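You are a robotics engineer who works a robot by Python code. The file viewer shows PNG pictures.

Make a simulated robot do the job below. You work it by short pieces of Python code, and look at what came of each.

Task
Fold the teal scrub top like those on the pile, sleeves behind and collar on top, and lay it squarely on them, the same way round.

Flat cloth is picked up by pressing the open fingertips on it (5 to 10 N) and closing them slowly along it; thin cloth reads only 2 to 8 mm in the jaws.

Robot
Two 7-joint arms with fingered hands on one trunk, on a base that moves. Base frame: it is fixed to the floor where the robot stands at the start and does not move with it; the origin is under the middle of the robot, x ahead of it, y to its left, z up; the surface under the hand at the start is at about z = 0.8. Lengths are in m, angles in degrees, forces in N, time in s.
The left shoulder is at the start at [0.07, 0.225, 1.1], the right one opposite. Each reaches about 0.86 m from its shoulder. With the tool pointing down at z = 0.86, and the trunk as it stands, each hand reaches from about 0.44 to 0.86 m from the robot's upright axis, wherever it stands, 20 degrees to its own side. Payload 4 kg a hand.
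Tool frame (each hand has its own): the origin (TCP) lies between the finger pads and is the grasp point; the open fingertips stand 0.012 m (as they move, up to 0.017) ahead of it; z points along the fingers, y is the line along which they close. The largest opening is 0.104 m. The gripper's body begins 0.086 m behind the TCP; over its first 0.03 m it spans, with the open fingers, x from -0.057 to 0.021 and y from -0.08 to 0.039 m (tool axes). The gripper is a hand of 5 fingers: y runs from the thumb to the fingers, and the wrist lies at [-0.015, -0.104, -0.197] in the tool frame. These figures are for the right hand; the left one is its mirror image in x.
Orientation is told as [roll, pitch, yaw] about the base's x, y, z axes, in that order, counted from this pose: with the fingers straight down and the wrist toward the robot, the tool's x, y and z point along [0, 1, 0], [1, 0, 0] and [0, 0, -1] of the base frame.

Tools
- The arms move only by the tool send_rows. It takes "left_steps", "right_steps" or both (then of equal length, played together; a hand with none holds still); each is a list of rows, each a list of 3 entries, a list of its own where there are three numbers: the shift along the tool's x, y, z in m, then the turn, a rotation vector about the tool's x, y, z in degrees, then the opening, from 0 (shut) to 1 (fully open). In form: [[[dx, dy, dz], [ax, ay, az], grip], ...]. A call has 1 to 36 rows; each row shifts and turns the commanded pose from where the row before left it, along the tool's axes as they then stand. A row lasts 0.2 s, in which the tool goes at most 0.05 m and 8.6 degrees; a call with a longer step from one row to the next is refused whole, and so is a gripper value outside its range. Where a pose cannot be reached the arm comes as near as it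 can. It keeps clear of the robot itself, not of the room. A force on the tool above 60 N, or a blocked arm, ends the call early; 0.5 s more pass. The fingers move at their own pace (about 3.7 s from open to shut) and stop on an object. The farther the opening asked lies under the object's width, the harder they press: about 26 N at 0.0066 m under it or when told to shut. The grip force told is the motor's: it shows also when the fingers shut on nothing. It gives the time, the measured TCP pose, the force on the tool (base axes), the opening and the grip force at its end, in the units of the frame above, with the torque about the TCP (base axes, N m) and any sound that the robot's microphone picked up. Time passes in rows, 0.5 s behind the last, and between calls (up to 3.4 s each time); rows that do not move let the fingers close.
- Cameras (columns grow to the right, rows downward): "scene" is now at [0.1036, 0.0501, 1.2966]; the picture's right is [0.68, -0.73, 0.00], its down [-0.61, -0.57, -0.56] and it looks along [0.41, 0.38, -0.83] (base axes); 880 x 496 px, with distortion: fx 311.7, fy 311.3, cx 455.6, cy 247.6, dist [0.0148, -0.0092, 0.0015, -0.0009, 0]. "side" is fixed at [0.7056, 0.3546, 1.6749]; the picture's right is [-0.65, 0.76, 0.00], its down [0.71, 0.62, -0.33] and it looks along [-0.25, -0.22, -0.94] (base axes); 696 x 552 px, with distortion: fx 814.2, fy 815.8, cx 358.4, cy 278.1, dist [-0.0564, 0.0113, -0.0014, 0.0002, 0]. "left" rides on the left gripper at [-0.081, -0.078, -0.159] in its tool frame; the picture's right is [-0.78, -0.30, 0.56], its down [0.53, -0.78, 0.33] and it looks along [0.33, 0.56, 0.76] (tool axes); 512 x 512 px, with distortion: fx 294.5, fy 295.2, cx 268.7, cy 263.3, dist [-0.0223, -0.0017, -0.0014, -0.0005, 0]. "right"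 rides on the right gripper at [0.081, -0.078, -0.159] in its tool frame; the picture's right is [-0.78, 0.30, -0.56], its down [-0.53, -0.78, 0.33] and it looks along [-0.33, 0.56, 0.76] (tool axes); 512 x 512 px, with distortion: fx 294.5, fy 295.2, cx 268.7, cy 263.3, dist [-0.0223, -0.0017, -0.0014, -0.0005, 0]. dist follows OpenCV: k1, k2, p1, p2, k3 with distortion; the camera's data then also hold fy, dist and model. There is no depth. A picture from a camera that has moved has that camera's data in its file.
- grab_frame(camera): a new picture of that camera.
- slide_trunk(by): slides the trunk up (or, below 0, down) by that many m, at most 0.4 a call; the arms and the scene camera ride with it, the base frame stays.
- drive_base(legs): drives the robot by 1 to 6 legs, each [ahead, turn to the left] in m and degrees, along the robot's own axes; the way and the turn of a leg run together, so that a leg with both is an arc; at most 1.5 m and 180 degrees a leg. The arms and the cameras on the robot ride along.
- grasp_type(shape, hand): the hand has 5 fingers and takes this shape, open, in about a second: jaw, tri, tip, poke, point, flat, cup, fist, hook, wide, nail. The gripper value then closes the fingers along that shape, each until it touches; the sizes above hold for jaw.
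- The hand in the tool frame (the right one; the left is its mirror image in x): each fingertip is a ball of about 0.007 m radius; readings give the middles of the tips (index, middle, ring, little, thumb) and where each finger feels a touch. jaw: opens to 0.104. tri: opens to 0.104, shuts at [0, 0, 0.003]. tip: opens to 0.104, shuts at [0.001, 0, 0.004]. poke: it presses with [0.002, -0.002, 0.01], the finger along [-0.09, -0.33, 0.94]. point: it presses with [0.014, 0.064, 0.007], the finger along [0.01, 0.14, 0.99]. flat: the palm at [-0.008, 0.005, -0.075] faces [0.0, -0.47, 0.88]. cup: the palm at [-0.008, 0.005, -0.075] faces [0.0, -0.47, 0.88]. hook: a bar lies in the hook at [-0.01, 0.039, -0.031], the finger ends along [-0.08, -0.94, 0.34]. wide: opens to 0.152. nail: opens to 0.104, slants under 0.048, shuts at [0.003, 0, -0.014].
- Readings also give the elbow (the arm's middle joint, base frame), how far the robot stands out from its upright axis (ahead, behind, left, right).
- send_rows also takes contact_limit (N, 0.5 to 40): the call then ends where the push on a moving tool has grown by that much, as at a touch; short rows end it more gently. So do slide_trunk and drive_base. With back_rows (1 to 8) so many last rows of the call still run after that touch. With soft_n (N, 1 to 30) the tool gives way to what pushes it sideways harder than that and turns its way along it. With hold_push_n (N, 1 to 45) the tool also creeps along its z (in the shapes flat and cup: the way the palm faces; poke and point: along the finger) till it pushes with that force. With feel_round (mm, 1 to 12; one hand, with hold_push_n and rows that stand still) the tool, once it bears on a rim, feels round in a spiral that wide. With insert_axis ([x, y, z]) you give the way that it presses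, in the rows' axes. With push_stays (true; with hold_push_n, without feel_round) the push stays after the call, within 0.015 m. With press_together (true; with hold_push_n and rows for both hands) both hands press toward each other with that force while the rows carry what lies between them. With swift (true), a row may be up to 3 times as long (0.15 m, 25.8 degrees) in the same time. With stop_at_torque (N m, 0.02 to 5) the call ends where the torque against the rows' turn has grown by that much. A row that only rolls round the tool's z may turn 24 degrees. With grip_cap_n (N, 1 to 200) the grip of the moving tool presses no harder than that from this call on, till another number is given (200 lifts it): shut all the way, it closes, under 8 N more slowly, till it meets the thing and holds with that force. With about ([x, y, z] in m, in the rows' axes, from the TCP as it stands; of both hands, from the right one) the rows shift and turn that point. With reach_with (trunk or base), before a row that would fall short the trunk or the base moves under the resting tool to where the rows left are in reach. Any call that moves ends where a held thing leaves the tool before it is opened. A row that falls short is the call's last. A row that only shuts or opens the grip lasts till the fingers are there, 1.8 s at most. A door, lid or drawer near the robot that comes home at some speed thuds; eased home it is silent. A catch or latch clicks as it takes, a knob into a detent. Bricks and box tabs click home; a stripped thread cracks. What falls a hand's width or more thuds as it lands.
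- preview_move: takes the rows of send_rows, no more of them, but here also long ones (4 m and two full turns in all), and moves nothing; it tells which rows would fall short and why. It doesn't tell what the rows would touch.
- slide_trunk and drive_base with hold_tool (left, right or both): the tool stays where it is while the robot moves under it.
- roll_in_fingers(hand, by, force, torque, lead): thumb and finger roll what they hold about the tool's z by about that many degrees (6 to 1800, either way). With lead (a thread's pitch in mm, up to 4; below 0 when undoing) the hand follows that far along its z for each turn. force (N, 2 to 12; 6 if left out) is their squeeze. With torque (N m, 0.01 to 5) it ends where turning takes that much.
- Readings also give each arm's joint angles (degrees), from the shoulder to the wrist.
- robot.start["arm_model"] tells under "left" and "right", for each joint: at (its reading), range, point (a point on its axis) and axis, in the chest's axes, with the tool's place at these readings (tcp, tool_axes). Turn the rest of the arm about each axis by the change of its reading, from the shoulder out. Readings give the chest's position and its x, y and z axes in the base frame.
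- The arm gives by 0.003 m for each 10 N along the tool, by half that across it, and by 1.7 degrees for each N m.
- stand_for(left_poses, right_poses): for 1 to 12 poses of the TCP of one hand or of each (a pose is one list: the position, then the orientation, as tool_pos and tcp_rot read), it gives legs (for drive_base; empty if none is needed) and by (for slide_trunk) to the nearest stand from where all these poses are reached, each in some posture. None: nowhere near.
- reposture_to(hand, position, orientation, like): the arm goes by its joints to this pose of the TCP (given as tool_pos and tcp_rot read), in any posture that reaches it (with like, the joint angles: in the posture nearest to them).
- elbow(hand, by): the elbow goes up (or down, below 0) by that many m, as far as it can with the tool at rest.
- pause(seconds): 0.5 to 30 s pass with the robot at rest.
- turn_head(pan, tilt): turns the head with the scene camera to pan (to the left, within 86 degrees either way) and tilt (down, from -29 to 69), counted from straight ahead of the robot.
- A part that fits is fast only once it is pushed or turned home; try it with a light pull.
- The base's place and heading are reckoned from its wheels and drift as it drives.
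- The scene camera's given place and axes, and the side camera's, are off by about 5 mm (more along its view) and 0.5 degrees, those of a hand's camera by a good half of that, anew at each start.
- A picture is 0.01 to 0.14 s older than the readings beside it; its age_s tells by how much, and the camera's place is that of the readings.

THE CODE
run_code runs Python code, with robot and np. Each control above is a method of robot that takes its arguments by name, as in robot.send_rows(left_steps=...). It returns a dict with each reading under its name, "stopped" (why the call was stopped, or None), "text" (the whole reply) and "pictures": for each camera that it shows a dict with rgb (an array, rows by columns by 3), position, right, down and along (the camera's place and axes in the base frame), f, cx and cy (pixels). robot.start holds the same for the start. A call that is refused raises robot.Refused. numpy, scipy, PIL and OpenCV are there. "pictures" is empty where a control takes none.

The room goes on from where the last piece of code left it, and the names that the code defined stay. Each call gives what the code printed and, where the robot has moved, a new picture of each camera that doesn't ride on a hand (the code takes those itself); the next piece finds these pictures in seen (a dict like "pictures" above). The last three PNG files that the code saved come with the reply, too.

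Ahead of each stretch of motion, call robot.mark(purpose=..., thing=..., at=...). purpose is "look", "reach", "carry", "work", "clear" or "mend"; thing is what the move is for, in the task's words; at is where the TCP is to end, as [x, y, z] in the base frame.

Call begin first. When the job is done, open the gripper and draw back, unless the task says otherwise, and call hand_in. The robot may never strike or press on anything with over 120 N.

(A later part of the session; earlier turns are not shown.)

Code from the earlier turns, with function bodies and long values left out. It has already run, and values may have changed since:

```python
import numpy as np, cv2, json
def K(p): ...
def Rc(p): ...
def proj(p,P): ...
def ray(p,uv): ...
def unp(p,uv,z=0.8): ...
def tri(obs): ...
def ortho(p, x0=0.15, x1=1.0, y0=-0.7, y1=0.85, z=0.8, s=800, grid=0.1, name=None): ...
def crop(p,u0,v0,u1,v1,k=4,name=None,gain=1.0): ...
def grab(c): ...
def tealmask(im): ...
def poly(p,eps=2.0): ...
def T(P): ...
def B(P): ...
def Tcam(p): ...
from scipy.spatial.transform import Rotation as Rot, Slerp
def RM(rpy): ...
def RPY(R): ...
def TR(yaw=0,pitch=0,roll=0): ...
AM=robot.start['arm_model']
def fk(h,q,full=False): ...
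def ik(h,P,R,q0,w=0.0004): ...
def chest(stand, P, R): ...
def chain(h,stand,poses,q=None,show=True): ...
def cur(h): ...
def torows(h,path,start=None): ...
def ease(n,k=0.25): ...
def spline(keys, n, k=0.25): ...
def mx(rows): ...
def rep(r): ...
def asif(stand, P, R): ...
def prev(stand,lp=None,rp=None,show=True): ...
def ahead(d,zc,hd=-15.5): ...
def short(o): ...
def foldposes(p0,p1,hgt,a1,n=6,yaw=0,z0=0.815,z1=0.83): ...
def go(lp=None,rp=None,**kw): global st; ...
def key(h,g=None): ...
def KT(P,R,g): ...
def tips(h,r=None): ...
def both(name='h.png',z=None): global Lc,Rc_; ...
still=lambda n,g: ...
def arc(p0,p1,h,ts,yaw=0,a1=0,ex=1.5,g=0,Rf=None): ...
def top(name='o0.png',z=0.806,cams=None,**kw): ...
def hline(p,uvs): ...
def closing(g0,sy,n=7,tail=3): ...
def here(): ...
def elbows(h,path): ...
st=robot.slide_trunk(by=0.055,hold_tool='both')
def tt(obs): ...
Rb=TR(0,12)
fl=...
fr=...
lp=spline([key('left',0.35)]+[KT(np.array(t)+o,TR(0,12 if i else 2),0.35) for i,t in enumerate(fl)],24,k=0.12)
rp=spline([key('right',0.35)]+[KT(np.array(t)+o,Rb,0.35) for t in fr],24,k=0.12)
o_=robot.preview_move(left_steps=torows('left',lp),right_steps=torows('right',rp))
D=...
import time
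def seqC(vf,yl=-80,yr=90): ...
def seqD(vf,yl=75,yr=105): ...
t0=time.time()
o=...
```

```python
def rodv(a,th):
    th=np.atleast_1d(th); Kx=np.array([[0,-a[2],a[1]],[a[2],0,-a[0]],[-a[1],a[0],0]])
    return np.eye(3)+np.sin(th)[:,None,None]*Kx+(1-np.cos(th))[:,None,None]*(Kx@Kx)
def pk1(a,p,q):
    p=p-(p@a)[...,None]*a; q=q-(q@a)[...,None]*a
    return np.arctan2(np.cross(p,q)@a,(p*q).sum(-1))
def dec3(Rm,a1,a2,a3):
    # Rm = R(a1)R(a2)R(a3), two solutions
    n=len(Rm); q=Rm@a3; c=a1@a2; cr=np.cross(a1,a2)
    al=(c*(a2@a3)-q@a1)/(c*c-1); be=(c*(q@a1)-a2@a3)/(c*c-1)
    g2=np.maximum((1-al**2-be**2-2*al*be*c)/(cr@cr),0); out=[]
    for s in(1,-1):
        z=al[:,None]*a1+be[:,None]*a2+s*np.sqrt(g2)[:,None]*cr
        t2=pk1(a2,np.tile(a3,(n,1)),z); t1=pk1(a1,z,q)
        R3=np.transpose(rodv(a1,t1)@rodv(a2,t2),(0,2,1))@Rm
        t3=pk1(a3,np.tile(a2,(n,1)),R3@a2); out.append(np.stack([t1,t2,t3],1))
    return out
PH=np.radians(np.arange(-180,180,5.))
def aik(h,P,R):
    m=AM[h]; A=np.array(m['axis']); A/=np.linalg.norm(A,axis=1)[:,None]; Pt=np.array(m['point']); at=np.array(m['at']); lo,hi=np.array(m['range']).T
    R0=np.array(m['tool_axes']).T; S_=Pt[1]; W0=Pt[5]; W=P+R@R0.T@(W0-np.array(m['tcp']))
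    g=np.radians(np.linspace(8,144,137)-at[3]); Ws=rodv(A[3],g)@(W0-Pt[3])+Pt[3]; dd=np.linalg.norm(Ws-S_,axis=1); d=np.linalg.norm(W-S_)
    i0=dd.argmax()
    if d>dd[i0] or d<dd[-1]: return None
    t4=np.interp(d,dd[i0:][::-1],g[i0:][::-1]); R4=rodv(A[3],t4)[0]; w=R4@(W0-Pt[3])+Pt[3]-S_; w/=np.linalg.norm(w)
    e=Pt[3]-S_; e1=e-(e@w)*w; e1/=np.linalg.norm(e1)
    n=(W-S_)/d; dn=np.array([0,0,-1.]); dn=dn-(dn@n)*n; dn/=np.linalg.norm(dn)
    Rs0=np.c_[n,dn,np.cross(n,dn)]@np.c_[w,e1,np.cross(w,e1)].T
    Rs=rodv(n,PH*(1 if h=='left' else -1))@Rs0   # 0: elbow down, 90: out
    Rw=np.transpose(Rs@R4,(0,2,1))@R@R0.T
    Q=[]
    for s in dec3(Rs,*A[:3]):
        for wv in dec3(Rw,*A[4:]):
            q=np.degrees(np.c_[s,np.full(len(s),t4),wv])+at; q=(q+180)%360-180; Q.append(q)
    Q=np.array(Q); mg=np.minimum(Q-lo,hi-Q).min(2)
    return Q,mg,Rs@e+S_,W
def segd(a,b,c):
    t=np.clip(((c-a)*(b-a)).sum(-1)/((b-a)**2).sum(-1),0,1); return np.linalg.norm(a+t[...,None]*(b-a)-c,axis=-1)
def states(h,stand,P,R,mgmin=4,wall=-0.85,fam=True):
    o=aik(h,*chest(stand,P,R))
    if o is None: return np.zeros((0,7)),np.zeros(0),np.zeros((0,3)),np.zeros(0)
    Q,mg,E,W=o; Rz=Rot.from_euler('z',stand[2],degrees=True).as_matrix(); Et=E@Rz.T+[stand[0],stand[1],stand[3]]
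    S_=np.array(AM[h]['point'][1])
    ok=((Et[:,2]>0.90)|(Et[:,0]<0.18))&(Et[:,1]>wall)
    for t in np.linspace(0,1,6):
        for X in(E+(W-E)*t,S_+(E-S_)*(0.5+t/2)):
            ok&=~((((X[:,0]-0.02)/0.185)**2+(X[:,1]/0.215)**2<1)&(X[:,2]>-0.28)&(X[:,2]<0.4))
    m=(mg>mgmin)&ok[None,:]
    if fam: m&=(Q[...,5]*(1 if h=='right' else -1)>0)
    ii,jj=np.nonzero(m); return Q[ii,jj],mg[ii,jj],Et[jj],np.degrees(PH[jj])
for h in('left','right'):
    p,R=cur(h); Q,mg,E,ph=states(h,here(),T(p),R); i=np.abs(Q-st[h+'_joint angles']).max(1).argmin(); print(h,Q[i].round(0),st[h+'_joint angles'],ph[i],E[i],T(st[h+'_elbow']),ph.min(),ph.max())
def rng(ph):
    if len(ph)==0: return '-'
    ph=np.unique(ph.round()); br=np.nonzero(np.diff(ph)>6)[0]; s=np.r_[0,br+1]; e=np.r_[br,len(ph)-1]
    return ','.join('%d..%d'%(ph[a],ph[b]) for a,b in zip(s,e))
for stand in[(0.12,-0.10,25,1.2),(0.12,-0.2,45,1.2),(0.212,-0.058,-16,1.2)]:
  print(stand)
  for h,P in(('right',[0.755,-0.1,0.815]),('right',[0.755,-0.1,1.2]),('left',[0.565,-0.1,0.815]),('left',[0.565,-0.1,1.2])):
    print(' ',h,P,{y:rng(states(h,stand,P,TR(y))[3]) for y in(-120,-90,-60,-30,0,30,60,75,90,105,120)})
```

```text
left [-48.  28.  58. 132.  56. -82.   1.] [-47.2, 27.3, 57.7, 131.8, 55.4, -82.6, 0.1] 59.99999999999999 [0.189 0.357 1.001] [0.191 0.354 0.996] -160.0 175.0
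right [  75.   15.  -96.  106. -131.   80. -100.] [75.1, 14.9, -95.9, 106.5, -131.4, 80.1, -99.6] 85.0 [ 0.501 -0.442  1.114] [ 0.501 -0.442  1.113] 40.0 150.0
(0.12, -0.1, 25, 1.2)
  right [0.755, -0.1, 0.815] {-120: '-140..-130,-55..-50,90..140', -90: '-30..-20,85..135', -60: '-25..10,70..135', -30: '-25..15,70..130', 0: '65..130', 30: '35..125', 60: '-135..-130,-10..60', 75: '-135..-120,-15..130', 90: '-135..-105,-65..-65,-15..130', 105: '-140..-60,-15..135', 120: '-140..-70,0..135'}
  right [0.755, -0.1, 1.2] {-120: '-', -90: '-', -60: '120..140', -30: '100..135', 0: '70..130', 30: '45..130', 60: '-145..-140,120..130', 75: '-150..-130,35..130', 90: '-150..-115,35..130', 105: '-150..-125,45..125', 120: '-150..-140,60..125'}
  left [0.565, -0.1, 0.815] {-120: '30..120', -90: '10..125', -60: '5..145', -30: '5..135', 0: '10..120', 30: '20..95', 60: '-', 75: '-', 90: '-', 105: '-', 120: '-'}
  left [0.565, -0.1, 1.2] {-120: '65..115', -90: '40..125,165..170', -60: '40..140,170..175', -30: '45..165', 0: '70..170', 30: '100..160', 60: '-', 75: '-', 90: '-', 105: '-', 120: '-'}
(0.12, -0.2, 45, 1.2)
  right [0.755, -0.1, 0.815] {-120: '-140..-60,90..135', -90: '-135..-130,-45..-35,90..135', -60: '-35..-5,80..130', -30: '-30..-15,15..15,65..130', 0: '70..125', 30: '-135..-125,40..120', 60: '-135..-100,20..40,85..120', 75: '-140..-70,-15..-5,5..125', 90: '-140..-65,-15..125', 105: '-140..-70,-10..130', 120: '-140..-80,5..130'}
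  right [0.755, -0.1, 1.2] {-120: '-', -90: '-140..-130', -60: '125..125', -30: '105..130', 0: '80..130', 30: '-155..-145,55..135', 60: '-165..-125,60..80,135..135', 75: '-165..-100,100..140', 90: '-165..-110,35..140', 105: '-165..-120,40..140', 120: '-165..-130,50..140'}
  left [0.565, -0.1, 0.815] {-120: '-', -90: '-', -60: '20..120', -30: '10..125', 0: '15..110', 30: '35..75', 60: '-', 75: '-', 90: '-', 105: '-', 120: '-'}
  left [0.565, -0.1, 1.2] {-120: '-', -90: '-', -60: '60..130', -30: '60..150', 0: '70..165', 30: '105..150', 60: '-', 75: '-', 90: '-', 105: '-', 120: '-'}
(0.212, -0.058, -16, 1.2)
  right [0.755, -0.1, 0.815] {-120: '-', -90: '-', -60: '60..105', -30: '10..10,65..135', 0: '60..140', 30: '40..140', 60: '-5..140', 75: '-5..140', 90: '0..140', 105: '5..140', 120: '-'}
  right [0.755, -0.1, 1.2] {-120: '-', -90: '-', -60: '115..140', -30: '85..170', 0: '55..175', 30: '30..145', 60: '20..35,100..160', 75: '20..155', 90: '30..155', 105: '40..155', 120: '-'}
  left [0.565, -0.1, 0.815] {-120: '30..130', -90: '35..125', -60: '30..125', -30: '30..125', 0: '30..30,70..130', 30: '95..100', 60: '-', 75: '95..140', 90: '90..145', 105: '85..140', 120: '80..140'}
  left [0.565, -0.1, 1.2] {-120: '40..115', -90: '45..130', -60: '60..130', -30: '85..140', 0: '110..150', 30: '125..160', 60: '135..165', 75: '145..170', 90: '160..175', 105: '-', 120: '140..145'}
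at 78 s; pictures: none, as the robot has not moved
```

```python
def colu(stand):
    h=np.radians(stand[2]); return stand[0]+max(x*np.cos(h)-y*np.sin(h) for x in(-0.045,-0.17) for y in(-0.095,0.095))
for zc in (1.15,1.25):
 for hd in(30,45,60,75):
  for dv in(0.15,0.25,0.35,0.45):
   for u in(0.12,0.17):
    stand=(u,-dv,hd,zc)
    if colu(stand)>0.24: continue
    out=[]
    for h,P,y in(('left',[0.565,0,0.82],75),('left',[0.565,0.03,1.22],75),('right',[0.765,0,0.82],100),('right',[0.765,0.03,1.22],100)):
        Q,mg,E,ph=states(h,stand,P,TR(y))
        if h=='left' and len(Q): 
            k=(Q[:,6]>-120)&(ph>-30)&(ph<130); Q=Q[k];mg=mg[k];ph=ph[k]
        out.append((rng(ph),int(mg.max()) if len(mg) else 0, int(Q[mg.argmax(),6]) if len(mg) else None))
    if all(o[1]>0 for o in out): print(stand,out)
```

```text
(0.17, -0.25, 30, 1.15) [('85..125', 23, 148), ('125..125', 7, 111), ('-15..135', 39, 131), ('-135..-120,-55..-55,-10..145', 28, 138)]
(0.12, -0.25, 45, 1.15) [('55..115', 10, 114), ('115..125', 9, 94), ('-140..-60,-15..130', 42, 129), ('-150..-90,20..130', 32, 136)]
(0.17, -0.25, 45, 1.15) [('75..125', 14, 130), ('120..125', 9, 102), ('-135..-125,20..130', 32, 138), ('-145..-110,30..130', 26, 143)]
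(0.17, -0.35, 45, 1.15) [('30..30,50..125', 24, 124), ('105..125', 17, 91), ('-135..-130,-10..135', 35, 135), ('-140..-50,-10..140', 25, 144)]
(0.17, -0.35, 60, 1.15) [('35..110', 9, 101), ('90..125', 7, 80), ('-140..-60,15..125', 31, 140), ('-155..-90,25..120', 22, 149)]
(0.12, -0.15, 30, 1.25) [('15..110', 11, 134), ('120..125', 10, 124), ('-135..-65,-15..140', 49, 114), ('-140..-125,20..135', 39, 132)]
(0.17, -0.15, 30, 1.25) [('70..120', 13, 147), ('120..125', 8, 132), ('-135..-135,-15..135', 48, 123), ('30..135', 31, 140)]
(0.12, -0.25, 30, 1.25) [('0..125', 22, 137), ('110..125', 16, 117), ('-140..-65,-15..140', 19, 101), ('-140..-55,-10..140', 25, 132)]
(0.17, -0.25, 30, 1.25) [('0..25,60..125', 24, 147), ('115..125', 15, 122), ('-15..140', 43, 123), ('0..140', 33, 138)]
(0.12, -0.25, 45, 1.25) [('30..95', 8, 111), ('105..125', 12, 107), ('-135..-65,-15..140', 52, 119), ('-145..-85,15..130', 32, 138)]
(0.17, -0.25, 45, 1.25) [('10..115', 15, 122), ('110..125', 17, 114), ('-135..-110,-15..135', 43, 128), ('-145..-130,25..125', 25, 145)]
(0.12, -0.35, 45, 1.25) [('10..125', 17, 105), ('90..125', 21, 97), ('-140..-65,-15..140', 20, 107), ('-140..-55,-10..135', 24, 135)]
(0.17, -0.35, 45, 1.25) [('0..125', 25, 117), ('95..125', 24, 103), ('-140..-105,-75..-65,-15..140', 44, 127), ('-140..-125,-60..-50,-10..135', 28, 142)]
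(0.17, -0.35, 60, 1.25) [('30..95', 7, 99), ('85..125', 11, 92), ('-135..-70,-15..135', 39, 132), ('-150..-85,20..135', 20, 151)]
(0.17, -0.45, 60, 1.25) [('25..120', 11, 90), ('55..125', 15, 79), ('-135..-65,-10..140', 40, 129), ('-145..-50,-5..130', 26, 145)]
at 78 s; pictures: none, as the robot has not moved
```

```python
def nowT(h): p,R=cur(h); return (T(p),R)
def seqC(vf,yl=-85,yr=90,zp=1.10):
    l=[nowT('left'),([0.60,0.2,0.93],TR(-35)),([0.58,-0.05,0.91],TR(-75)),([0.565,-0.115,0.87],TR(yl)),([0.565,-0.115,0.815],TR(yl))]
    r=[nowT('right'),([0.70,-0.13,0.89],TR(30)),([0.75,-0.12,0.89],TR(70)),([0.755,-0.115,0.87],TR(yr)),([0.755,-0.115,0.815],TR(yr))]
    for v,z in[(-0.11,0.95),(-0.10,zp),(vf,1.08),(vf+0.14,0.98),(vf+0.275,0.835),(vf+0.29,0.90)]:
        l.append(([0.565,v,z],TR(yl))); r.append(([0.755,v,z],TR(yr)))
    return l,r
def short(o,n=260): return [l[:n] for l in o['text'].split('\n') if 'fingertips' not in l]
for stand in[(0.212,-0.058,15,1.2),(0.212,-0.058,25,1.2),(0.17,-0.06,20,1.2),(0.17,-0.06,30,1.2)]:
  for vf in(0.0,):
    l,r_=seqC(vf)
    o=prev(stand,l,r_,show=False); print(stand,vf,short(o))
    for h,ps in(('left',l),('right',r_)): print('   ',h,[rng(states(h,stand,P,R)[3]) for P,R in ps])
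```

```text
(0.212, -0.058, 15, 1.2) 0.0 ['right hand would fall short: row 3, 4, 5, 6, 7, 8, 9, 10, 11 (row 3: joint 7 at its end (1 is at the shoulder); short by 0.007 m and 6.0 degrees; another posture of the arm reaches the last pose; with reach_with the robot looks for a place from which the rows ']
    left ['-135..-135,25..110,120..155', '20..135', '5..145', '10..155', '20..145', '10..140,150..165', '30..135,160..175', '35..130,155..155', '30..125', '30..125', '35..120,130..130']
    right ['45..125', '30..120,130..135', '0..80,120..120,135..140', '5..125', '-10..130', '20..135', '35..130', '25..135', '-5..145', '35..125', '45..125']
(0.212, -0.058, 25, 1.2) 0.0 ['right hand would fall short: row 3, 4, 5, 6, 7, 8, 9, 10, 11 (row 3: joint 7 at its end (1 is at the shoulder); short by 0.008 m and 6.0 degrees; another posture of the arm reaches the last pose; with reach_with the robot looks for a place from which the rows ']
    left ['-25..-20,20..120,135..140', '5..130', '5..140,150..155', '10..135', '10..130', '15..140', '35..135,160..170', '30..130,160..170', '30..130', '25..130', '35..130']
    right ['45..115,130..140', '30..130', '-140..-130,20..80,130..155', '-140..-125,15..115,130..155', '-135..-120,20..125', '-145..-130,25..150', '-150..-140,35..140', '30..135', '-5..75,90..135', '-5..140', '0..140']
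(0.17, -0.06, 20, 1.2) 0.0 ['right hand would fall short: row 3, 4, 5, 6, 7, 8, 9, 10, 11 (row 3: joint 7 at its end (1 is at the shoulder); short by 0.012 m and 10.0 degrees; another posture of the arm reaches the last pose; with reach_with the robot looks for a place from which the rows']
    left ['-30..-10,10..120,135..140', '0..130', '0..140,150..150', '5..135', '5..135', '10..135,155..155', '25..135,160..175', '30..130,160..160', '30..130', '25..130', '35..130']
    right ['40..120,135..135', '35..115,125..140', '-135..-135,-5..120,130..145', '-135..-125,5..125', '-135..-120,-10..130', '-140..-130,20..145', '-145..-140,35..135', '25..130', '-10..140', '-', '25..140']
(0.17, -0.06, 30, 1.2) 0.0 ['right hand would fall short: row 3, 4, 5, 6, 7, 8, 9, 10, 11 (row 3: joint 7 at its end (1 is at the shoulder); short by 0.013 m and 10.0 degrees; another posture of the arm reaches the last pose; with reach_with the robot looks for a place from which the rows']
    left ['-20..130', '-10..140', '10..135', '20..120', '15..115', '30..135', '45..130,160..160', '30..130,160..170', '30..125', '20..130', '30..125']
    right ['45..110,120..145', '-135..-135,35..130', '-145..-110,5..160', '-145..-90,10..115,125..160', '-140..-80,5..125', '-150..-105,25..155', '-160..-120,35..145', '-145..-140,30..140', '-10..135', '-5..140', '-5..140']
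at 78 s; pictures: scene, side
```

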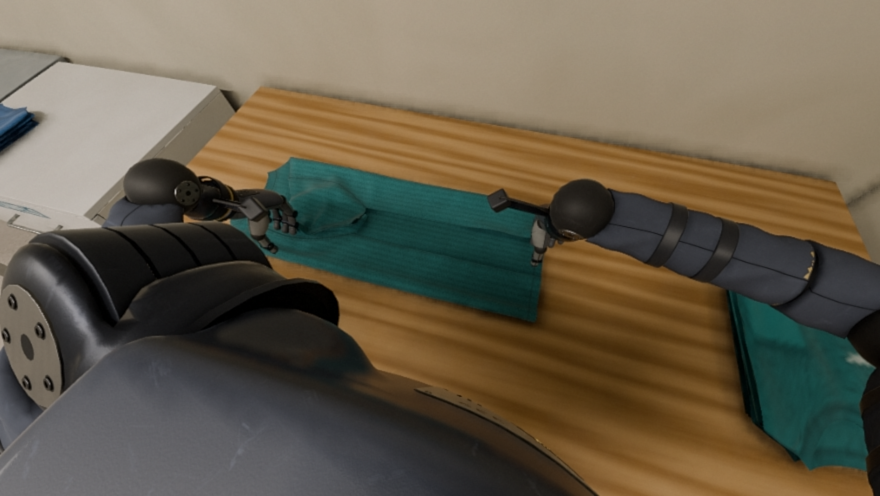

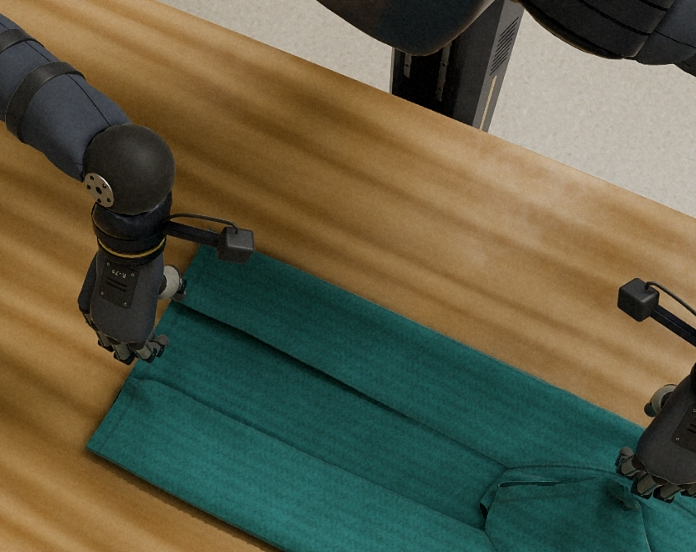

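```python
_states=states
def states2(h,stand,P,R,**k):
    Q,mg,E,ph=_states(h,stand,P,R,fam=False,**k); m=Q[:,5]<0; return Q[m],mg[m],E[m],ph[m]
def dp(h,stand,poses,q0=None,show=True,**k):
    # smooth joint path with good margins
    prevc=None; hist=[]
    for P,R in poses:
        Q,mg,E,ph=states2(h,stand,P,R,**k)
        if len(Q)==0: 
            if show: print(h,'no posture at',np.round(P,3))
            return None
        c=np.maximum(0,30-mg)**2*0.5+0.02*(ph-65)**2
        if prevc is None:
            c=c+(0 if q0 is None else ((Q-q0)**2).sum(1)*0.05); bp=None
        else:
            Dm=((Q[:,None]-hist[-1][0][None])**2).sum(2)*0.05+prevc[None]; bp=Dm.argmin(1); c=c+Dm.min(1)
        hist.append((Q,mg,E,ph,bp)); prevc=c
    i=prevc.argmin(); out=[]
    for Q,mg,E,ph,bp in hist[::-1]:
        out.append((Q[i],mg[i],E[i],ph[i],rng(ph))); i=bp[i] if bp is not None else 0
    out=out[::-1]
    if show:
        for (P,R),o in zip(poses,out): print('  ',h[0],np.round(P,3),o[0].round(0),'mg',int(o[1]),'elb',o[2].round(2),'sw',int(o[3]),o[4])
    return out
stand=(0.212,-0.058,25,1.2); l,r_=seqC(0.0); dp('left',stand,l,np.array(st['left_joint angles'])); dp('right',stand,r_[3:])
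stand=(0.17,-0.32,40,1.25); print(stand)
dp('left',stand,[([0.565,0.02,0.88],TR(75)),([0.565,0.02,0.82],TR(75)),([0.565,0.03,1.0],TR(75)),([0.565,0.03,1.12],TR(75)),([0.565,0.03,1.24],TR(75))])
dp('right',stand,[([0.765,0.02,0.88],TR(105)),([0.765,0.02,0.82],TR(105)),([0.765,0.03,1.0],TR(105)),([0.765,0.03,1.12],TR(105)),([0.765,0.03,1.24],TR(105))])
for stand in[(0.17,-0.32,-20,1.25),(0.2,-0.34,-20,1.2)]:
  print(stand)
  dp('left',stand,[([0.42,-0.555,1.22],TR(-15)),([0.5,-0.555,1.15],TR(-15)),([0.65,-0.555,1.0],TR(-15,10)),([0.75,-0.555,0.87],TR(-15,20))])
  dp('right',stand,[([0.42,-0.755,1.22],TR(15)),([0.5,-0.755,1.15],TR(15)),([0.65,-0.755,1.0],TR(15,10)),([0.75,-0.755,0.87],TR(15,20))])
```

```text
l [0.551 0.355 0.866] [ 21.  34. -18. 114.  41. -93.   6.] mg 22 elb [0.21 0.39 0.95] sw 40 -25..-20,20..120,135..140
   l [0.6  0.2  0.93] [ 37.  31. -38. 118.  56. -84.  -4.] mg 25 elb [0.28 0.4  0.98] sw 45 5..130
   l [ 0.58 -0.05  0.91] [ 51.   6. -69. 106.  63. -77. -14.] mg 28 elb [0.41 0.3  1.  ] sw 50 5..140,150..155
   l [ 0.565 -0.115  0.87 ] [ 57.  -1. -83.  98.  68. -65. -18.] mg 22 elb [0.44 0.27 1.02] sw 59 10..135
   l [ 0.565 -0.115  0.815] [ 56.  -0. -90.  93.  69. -56. -21.] mg 22 elb [0.44 0.27 1.02] sw 65 10..130
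   l [ 0.565 -0.11   0.95 ] [ 70.  -1. -82. 102.  79. -65. -11.] mg 22 elb [0.47 0.28 1.09] sw 70 15..140
   l [ 0.565 -0.1    1.1  ] [ 88.  -2. -71. 101.  96. -73.  -7.] mg 21 elb [0.49 0.29 1.19] sw 75 35..135,160..170
   l [0.565 0.    1.08 ] [ 81.  13. -67. 109.  99. -77. -15.] mg 34 elb [0.45 0.36 1.16] sw 70 30..130,160..170
   l [0.565 0.14  0.98 ] [ 68.  35. -67. 111. 100. -76. -40.] mg 33 elb [0.34 0.44 1.1 ] sw 70 30..130
   l [0.565 0.275 0.835] [ 53.  45. -67.  92. 100. -74. -73.] mg 41 elb [0.27 0.46 1.06] sw 75 25..130
   l [0.565 0.29  0.9  ] [ 60.  48. -66.  96. 105. -79. -70.] mg 36 elb [0.27 0.47 1.09] sw 75 35..130
   r [ 0.755 -0.115  0.87 ] [ 34.  67. -45. 105.  93. -58. -42.] mg 38 elb [ 0.58 -0.46  1.09] sw 80 -140..-125,15..115,130..130,150..155
   r [ 0.755 -0.115  0.815] [ 29.  63. -45. 100.  90. -54. -47.] mg 43 elb [ 0.57 -0.45  1.06] sw 80 -135..-120,20..125
   r [ 0.755 -0.11   0.95 ] [ 41.  68. -40. 109.  96. -67. -35.] mg 34 elb [ 0.59 -0.46  1.11] sw 75 -145..-130,25..130
   r [ 0.755 -0.1    1.1  ] [ 66.  65. -41. 107. 104. -85. -24.] mg 30 elb [ 0.63 -0.44  1.15] sw 65 -150..-140,35..125
   r [0.755 0.    1.08 ] [ 72.  51. -51. 104.  94. -81. -16.] mg 34 elb [ 0.67 -0.36  1.14] sw 65 30..130
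   r [0.755 0.14  0.98 ] [ 68.  30. -62.  90.  79. -70. -13.] mg 45 elb [ 0.68 -0.25  1.1 ] sw 65 -5..135
   r [0.755 0.275 0.835] [ 64.   5. -72.  52.  76. -52. -26.] mg 27 elb [ 0.65 -0.11  1.06] sw 65 -5..135
   r [0.755 0.29  0.9  ] [ 70.   4. -70.  55.  76. -58. -22.] mg 26 elb [ 0.66 -0.1   1.09] sw 65 0..135
(0.17, -0.32, 40, 1.25)
   l [0.565 0.02  0.88 ] [  85.    5. -115.   91.   53.  -88.  131.] mg 27 elb [0.32 0.12 1.21] sw 105 0..145
   l [0.565 0.02  0.82 ] [  78.    3. -118.   84.   49.  -83.  132.] mg 26 elb [0.33 0.1  1.17] sw 105 0..135
   l [0.565 0.03  1.   ] [ 103.    7. -114.   98.   70.  -88.  128.] mg 27 elb [0.31 0.12 1.32] sw 115 80..155
   l [0.565 0.03  1.12 ] [ 121.    8. -114.   98.   87.  -87.  120.] mg 28 elb [0.28 0.1  1.41] sw 125 95..165
   l [0.565 0.03  1.24 ] [ 134.    8. -111.   89.   99.  -91.  107.] mg 23 elb [0.25 0.07 1.47] sw 130 105..170
   r [0.765 0.02  0.88 ] [ 63.  21. -63.  49.  89. -59. -51.] mg 44 elb [ 0.65 -0.34  1.11] sw 65 -140..-130,-50..125
   r [0.765 0.02  0.82 ] [ 60.  16. -64.  37.  92. -54. -61.] mg 35 elb [ 0.63 -0.32  1.1 ] sw 65 -140..120
   r [0.765 0.03  1.   ] [ 73.  24. -63.  56.  89. -68. -41.] mg 46 elb [ 0.67 -0.35  1.17] sw 65 -40..130
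   r [0.765 0.03  1.12 ] [ 84.  23. -63.  56.  93. -77. -36.] mg 37 elb [ 0.68 -0.34  1.23] sw 65 -40..130
   r [0.765 0.03  1.24 ] [ 99.  18. -63.  43.  97. -87. -37.] mg 28 elb [ 0.66 -0.31  1.31] sw 65 -140..-120,-60..-50,-15..125
(0.17, -0.32, -20, 1.25)
   l [ 0.42  -0.555  1.22 ] [ 128.   -8.  -82.  106.   95. -100.  119.] mg 14 elb [ 0.53 -0.28  1.45] sw 119 110..155
   l [ 0.5   -0.555  1.15 ] [118.  -2. -93. 109.  82. -93. 115.] mg 21 elb [ 0.57 -0.26  1.4 ] sw 115 95..170
   l [ 0.65  -0.555  1.   ] [ 90.   9. -97.  91.  63. -83.  90.] mg 31 elb [ 0.63 -0.22  1.25] sw 95 35..155
   l [ 0.75  -0.555  0.87 ] [ 74.   1. -92.  51.  64. -69.  60.] mg 24 elb [ 0.61 -0.25  1.16] sw 85 0..140
   r [ 0.42  -0.755  1.22 ] [ 28. 107.  -3. 124. 119. -65.  -3.] mg 19 elb [ 0.02 -0.84  1.34] sw 90 -155..-150,90..130
   r [ 0.5   -0.755  1.15 ] [  41.   51.   -3.  120.   77. -104.    4.] mg 10 elb [ 0.21 -0.85  1.11] sw 40 -155..-145,35..40,110..140
   r [ 0.65  -0.755  1.   ] [ 52.  38. -35.  88.  60. -87.  -6.] mg 28 elb [ 0.3  -0.81  1.1 ] sw 50 -35..-35,-5..70,115..130
   r [ 0.75  -0.755  0.87 ] [ 66.  13. -48.  31.  55. -70. -26.] mg 28 elb [ 0.42 -0.71  1.13] sw 50 -140..140
(0.2, -0.34, -20, 1.2)
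   l [ 0.42  -0.555  1.22 ] [ 135.   -7.  -76.  105.  103. -103.  118.] mg 12 elb [ 0.53 -0.29  1.44] sw 125 115..125
   l [ 0.5   -0.555  1.15 ] [127.  -1. -88. 111.  91. -95. 116.] mg 20 elb [ 0.58 -0.27  1.4 ] sw 119 105..165
   l [ 0.65  -0.555  1.   ] [ 99.  11. -97. 100.  70. -85.  95.] mg 29 elb [ 0.66 -0.22  1.25] sw 100 65..165
   l [ 0.75  -0.555  0.87 ] [ 80.   9. -95.  69.  67. -74.  70.] mg 31 elb [ 0.66 -0.23  1.14] sw 90 0..145
   r [ 0.42  -0.755  1.22 ] [ 34. 114.  -1. 124. 130. -69.  -4.] mg 20 elb [ 0.03 -0.84  1.32] sw 90 90..120
   r [ 0.5   -0.755  1.15 ] [  5. 119.   8. 123. 124. -48.  -3.] mg 21 elb [ 0.1  -0.85  1.37] sw 110 -160..-150,110..135
   r [ 0.65  -0.755  1.   ] [ 54.  41. -33.  98.  63. -94.   1.] mg 21 elb [ 0.32 -0.84  1.06] sw 50 25..50,130..135
   r [ 0.75  -0.755  0.87 ] [ 61.  21. -46.  57.  53. -82. -13.] mg 33 elb [ 0.42 -0.77  1.06] sw 50 -135..-135,-45..135
at 78 s; pictures: none, as the robot has not moved
```

```python
robot.mark(purpose='reach',thing='hem of the teal scrub top, for the half fold',at=B([0.755,-0.115,0.85]).tolist())
st=robot.drive_base(legs=[[0,41]],hold_tool='both'); rep(st)
st=robot.turn_head(pan=-8,tilt=58)
lp=spline([key('left',0.35),KT([0.585,0.29,0.92],TR(-15),0.4),KT([0.60,0.18,0.94],TR(-40),0.45)],9)
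rp=spline([key('right',0.35),KT([0.70,-0.14,0.98],TR(15),0.45)],9)
o_=robot.preview_move(left_steps=torows('left',lp),right_steps=torows('right',rp)); print(short(o_),mx(torows('left',lp)),mx(torows('right',rp)))
if 'every row' in o_['text'] and st['stopped'] is None: go(lp,rp)
```

```text
t 84.3 stopped None base [0.2227, 0.0002, 41.1] chest z 1.1972
  left T [0.5509, 0.3553, 0.8656] rpy [ 0.1 12.2  0.2] F [-0.4, 0.3, 0.4] w 0.0348 gf 0.0 q [23.2, 37.1, -22.2, 113.3, 43.2, -91.2, 8.6] elb [0.207 0.402 0.959]
  right T [0.6496, -0.1292, 0.8657] rpy [ 0.2 12.3  0.7] F [1.8, -1.0, -0.8] w 0.0351 gf 0.1 q [68.7, 68.9, -95.7, 139.2, -139.4, 83.5, -78.5] elb [ 0.615 -0.449  1.145]
['every row is in reach'] (np.float64(0.02883501018925761), np.float64(6.02620495057532)) (np.float64(0.01699045514573622), np.float64(2.5561357549782118))
t 88.6 stopped None base [0.2227, 0.0002, 41.1] chest z 1.1972
  left T [0.6004, 0.1804, 0.9397] rpy [  0.2   0.1 -40. ] F [0.5, -0.7, -1.3] w 0.0455 gf 0.0 q [36.1, 24.1, -34.8, 117.7, 55.9, -90.8, -8.5] elb [0.301 0.37  0.96 ]
  right T [0.7002, -0.1398, 0.9799] rpy [ 0.1 -0.1 14.8] F [1.9, -1.3, 0.2] w 0.0461 gf 0.1 q [80.4, 80.3, -85.1, 143.9, -130.8, 79.3, -101.9] elb [ 0.577 -0.491  1.186]
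   ["left joints allow a turn about the tool's z of: [180.0, -70.0]", "right joints allow a turn about the tool's z of: [300.0, -40.0]"]
at 89 s; pictures: scene, side
```

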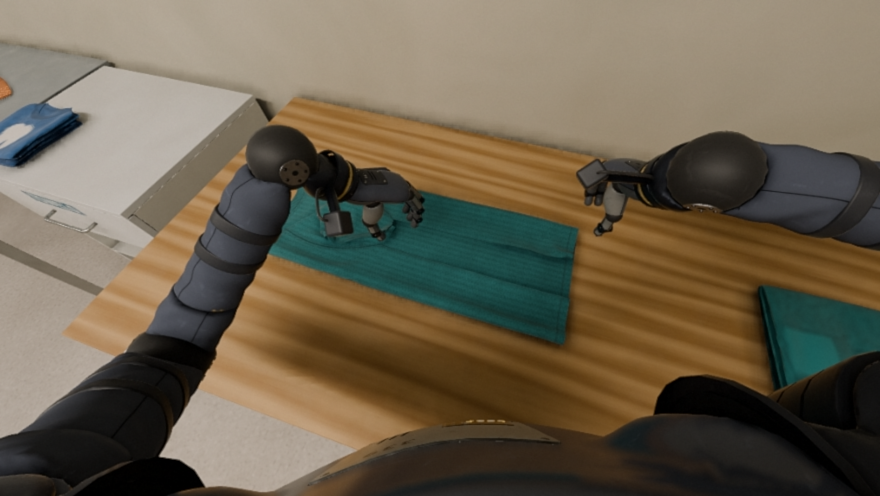

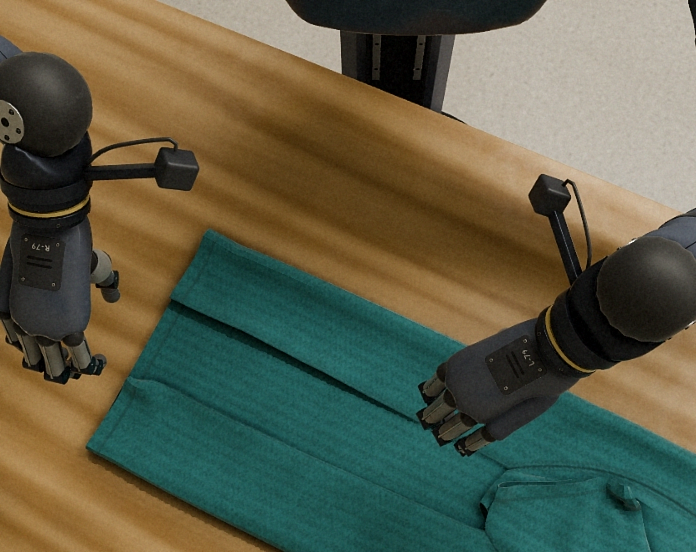

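```python
stand=here(); Pg=[0.755,-0.115,0.93]
qg=dp('right',stand,[(Pg,TR(90))])[0][0]
q0=np.array(st['right_joint angles']); Rz=Rot.from_euler('z',stand[2],degrees=True)
path=np.array([Rz.apply(fk('right',q0+(qg-q0)*t)[0])+[stand[0],stand[1],stand[3]] for t in np.linspace(0,1,11)]); print(path)
if path[:,0].max()<0.98 and path[:,2].min()>0.88:
    st=robot.reposture_to(hand='right',position=B(Pg).tolist(),orientation=RPY(TR(90)).tolist(),like=qg.tolist()); rep(st)
```

```text
r [ 0.755 -0.115  0.93 ] [ 25.  61. -21. 109.  89. -75. -37.] mg 34 elb [ 0.58 -0.45  1.06] sw 65 -145..-125,25..130
[[ 0.7   -0.138  0.98 ]
 [ 0.637 -0.067  0.982]
 [ 0.595 -0.003  1.035]
 [ 0.598  0.042  1.117]
 [ 0.655  0.057  1.195]
 [ 0.748  0.04   1.233]
 [ 0.843  0.001  1.211]
 [ 0.902 -0.045  1.137]
 [ 0.902 -0.082  1.04 ]
 [ 0.845 -0.103  0.961]
 [ 0.755 -0.115  0.93 ]]
t 94.0 stopped None base [0.2227, 0.0002, 41.1] chest z 1.1977
  left T [0.6004, 0.1804, 0.9396] rpy [  0.2   0.1 -40. ] F [-0.5, 0.3, -0.6] w 0.0455 gf 0.1 q [36.1, 24.1, -34.8, 117.7, 55.9, -90.7, -8.5] elb [0.3  0.37 0.96]
  right T [0.755, -0.1152, 0.9298] rpy [ 0.2 -0.1 89.8] F [1.5, -1.6, -0.7] w 0.0461 gf 0.0 q [25.7, 60.7, -21.2, 108.9, 89.1, -74.9, -36.7] elb [ 0.575 -0.45   1.055]
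at 94 s; pictures: scene, side
```

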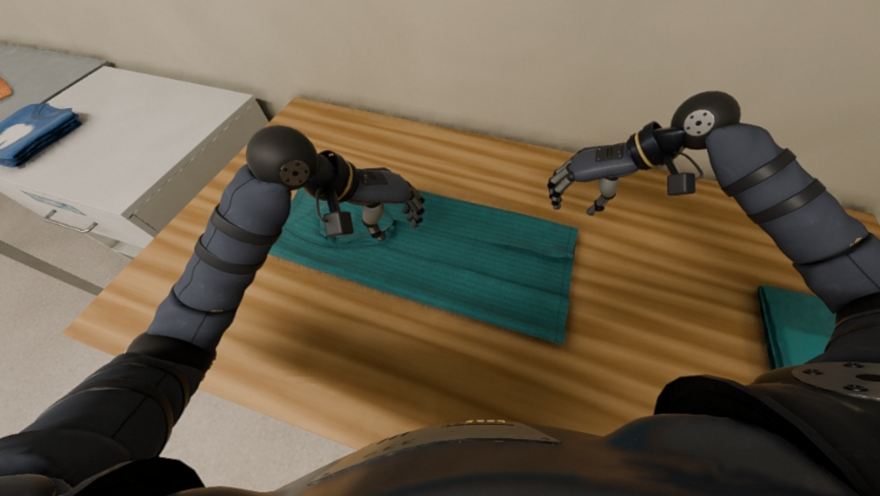

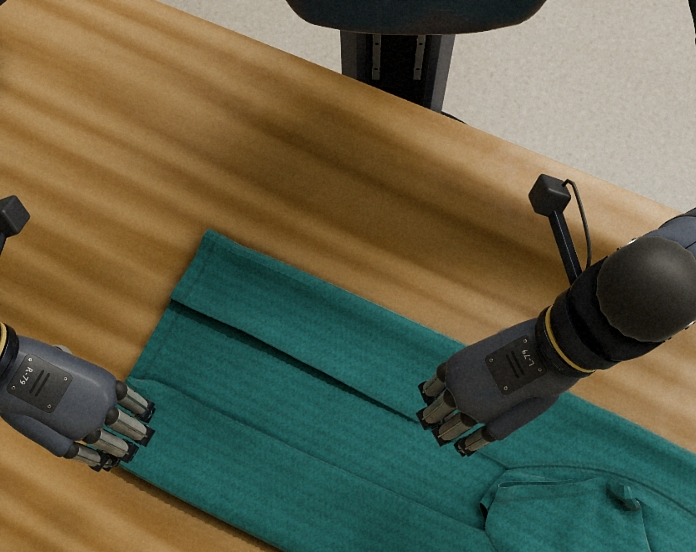

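```python
G2=0.45
lp=spline([key('left',G2),KT([0.585,-0.03,0.915],TR(-75),G2),KT([0.562,-0.114,0.845],TR(-88),G2)],13)
rp=spline([key('right',G2),KT([0.760,-0.114,0.845],TR(90),G2)],13)
o_=robot.preview_move(left_steps=torows('left',lp),right_steps=torows('right',rp)); print(short(o_),mx(torows('left',lp)),mx(torows('right',rp)))
if 'every row' in o_['text']:
    go(lp,rp); both(z=0.808); S=grab('scene'); D=grab('side')
    top(cams=(Lc,Rc_),z=0.808,x0=0.45,x1=0.9,y0=-0.25,y1=0.15,s=1800,grid=0.05)
```

```text
['every row is in reach'] (np.float64(0.031866414815572654), np.float64(5.006161900205633)) (np.float64(0.007962973585897044), np.float64(0.028107323484824445))
t 97.1 stopped None base [0.2227, 0.0002, 41.1] chest z 1.197
  left T [0.5615, -0.114, 0.8464] rpy [  0.    0.  -88.1] F [-1.0, -0.5, 0.3] w 0.0455 gf 0.0 q [47.1, -2.4, -76.7, 95.3, 63.6, -71.9, -27.4] elb [0.414 0.25  0.977]
  right T [0.7606, -0.1142, 0.8447] rpy [-0.2  0.1 90.1] F [0.9, -1.3, 0.2] w 0.0461 gf 0.0 q [19.5, 56.5, -24.6, 102.5, 84.0, -67.5, -44.8] elb [ 0.56  -0.442  1.025]
   ["left joints allow a turn about the tool's z of: [50.0, -70.0]", "right joints allow a turn about the tool's z of: [120.0, -150.0]"]
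at 97 s; pictures: scene, side, h.png, o0.png
```

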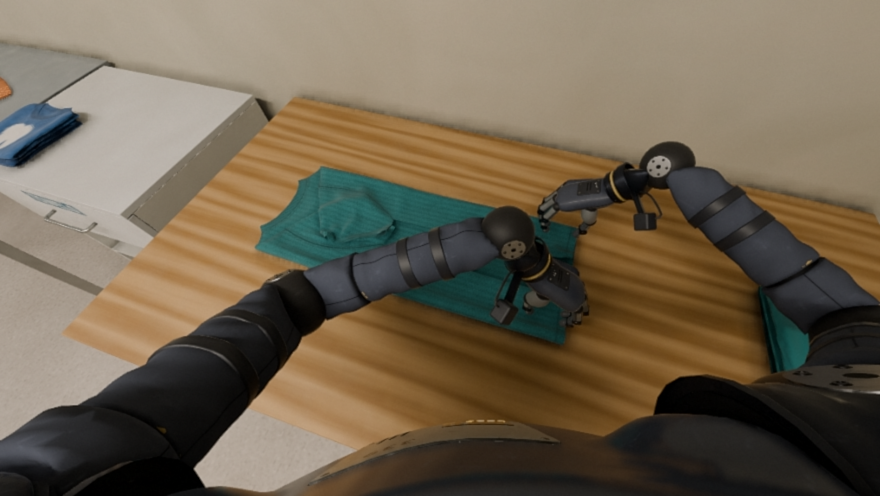

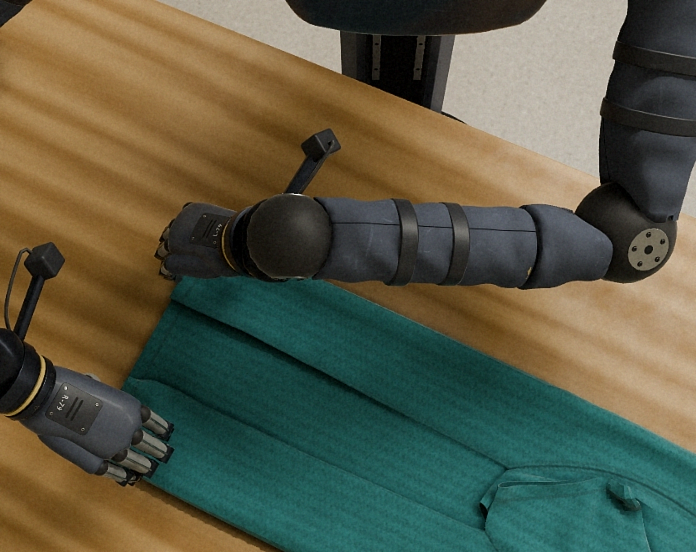

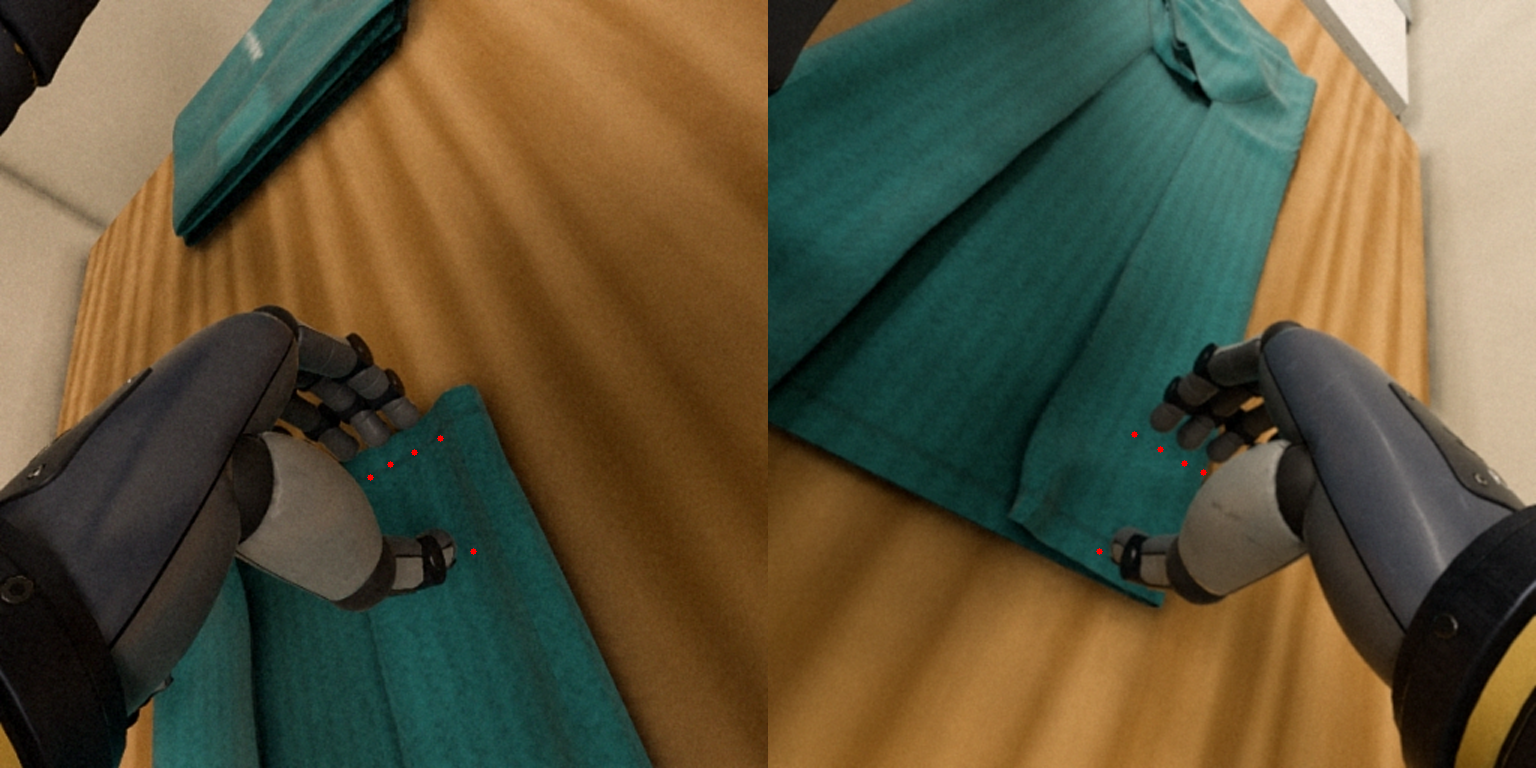

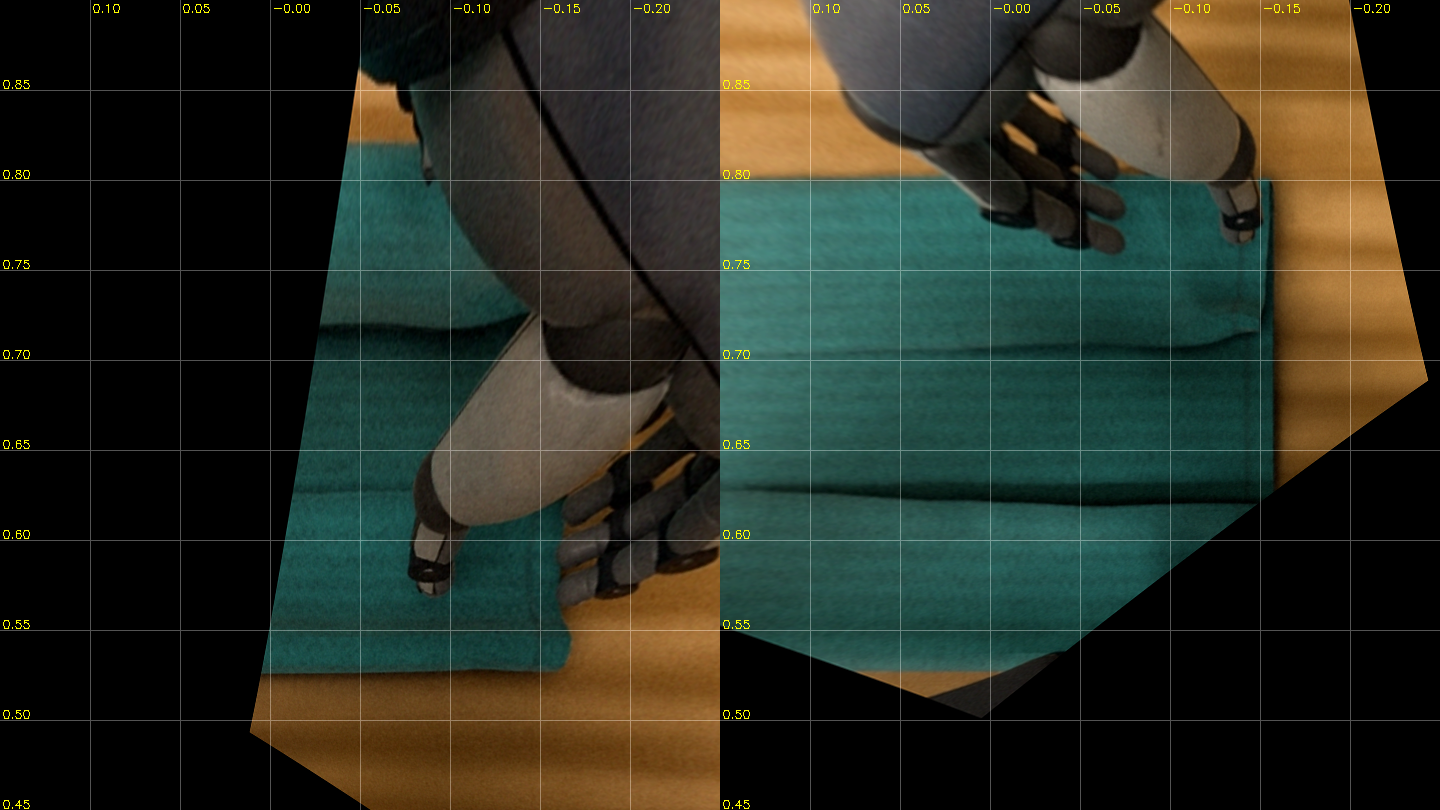

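```python
lp=spline([key('left',G2),KT([0.560,-0.114,0.821],TR(-89),G2)],3); rp=spline([key('right',G2),KT([0.764,-0.111,0.821],TR(90),G2)],3)
st=robot.send_rows(left_steps=torows('left',lp),right_steps=torows('right',rp))
st=robot.send_rows(left_steps=still(7,G2),right_steps=still(7,G2),hold_push_n=7.5); rep(st)
print([T(tips(h))[[0,1,4]] for h in('left','right')])
robot.mark(purpose='work',thing='pinch up the hem of the teal scrub top',at=B([0.764,-0.09,0.815]).tolist())
if min(st['left_force'][2],st['right_force'][2])>4:
    st=robot.send_rows(left_steps=closing(G2,-0.021,n=9),right_steps=closing(G2,0.019,n=9),hold_push_n=7.5,grip_cap_n=15); rep(st)
both()
```

```text
t 100.5 stopped None base [0.2227, 0.0002, 41.1] chest z 1.1968
  left T [0.5595, -0.1149, 0.8154] rpy [  0.2  -0.2 -89. ] F [-0.1, 1.7, 8.1] w 0.0464 gf 0.0 q [47.5, -1.6, -81.1, 92.2, 65.1, -66.2, -30.2] elb [0.413 0.254 0.977]
  right T [0.7641, -0.1101, 0.8153] rpy [-0.3  0.1 90.1] F [1.0, -2.4, 8.1] w 0.047 gf 0.1 q [18.9, 53.8, -26.2, 98.7, 82.2, -65.4, -47.8] elb [ 0.558 -0.433  1.012]
   ['left_mean force: [0.4, 0.35, 5.2]', 'right_mean force: [0.72, -1.7, 5.13]', "left joints allow a turn about the tool's z of: [50.0, -80.0]", "right joints allow a turn about the tool's z of: [130.0, -150.0]"]
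[array([[ 0.555, -0.145,  0.812],
       [ 0.571, -0.145,  0.811],
       [ 0.559, -0.084,  0.812]]), array([[ 0.758, -0.08 ,  0.81 ],
       [ 0.775, -0.079,  0.812],
       [ 0.764, -0.142,  0.813]])]
t 103.6 stopped None base [0.2227, 0.0002, 41.1] chest z 1.1968
  left T [0.5578, -0.0961, 0.815] rpy [  0.1  -0.4 -89.1] F [-1.3, -4.2, 9.0] w 0.0087 gf 15.0 q [47.5, 1.5, -80.3, 94.2, 66.4, -66.3, -31.6] elb [0.406 0.27  0.976]
  right T [0.7634, -0.0915, 0.8144] rpy [-0.4 -0.1 90.1] F [1.9, -3.4, 7.0] w 0.0113 gf 15.2 q [20.9, 51.4, -27.8, 98.4, 79.9, -65.8, -45.9] elb [ 0.563 -0.42   1.004]
   ['left_mean force: [-0.76, -4.28, 9.01]', 'right_mean force: [1.49, -3.49, 7.89]', "left joints allow a turn about the tool's z of: [60.0, -80.0]", "right joints allow a turn about the tool's z of: [130.0, -150.0]"]
at 104 s; pictures: scene, side, h.png
```

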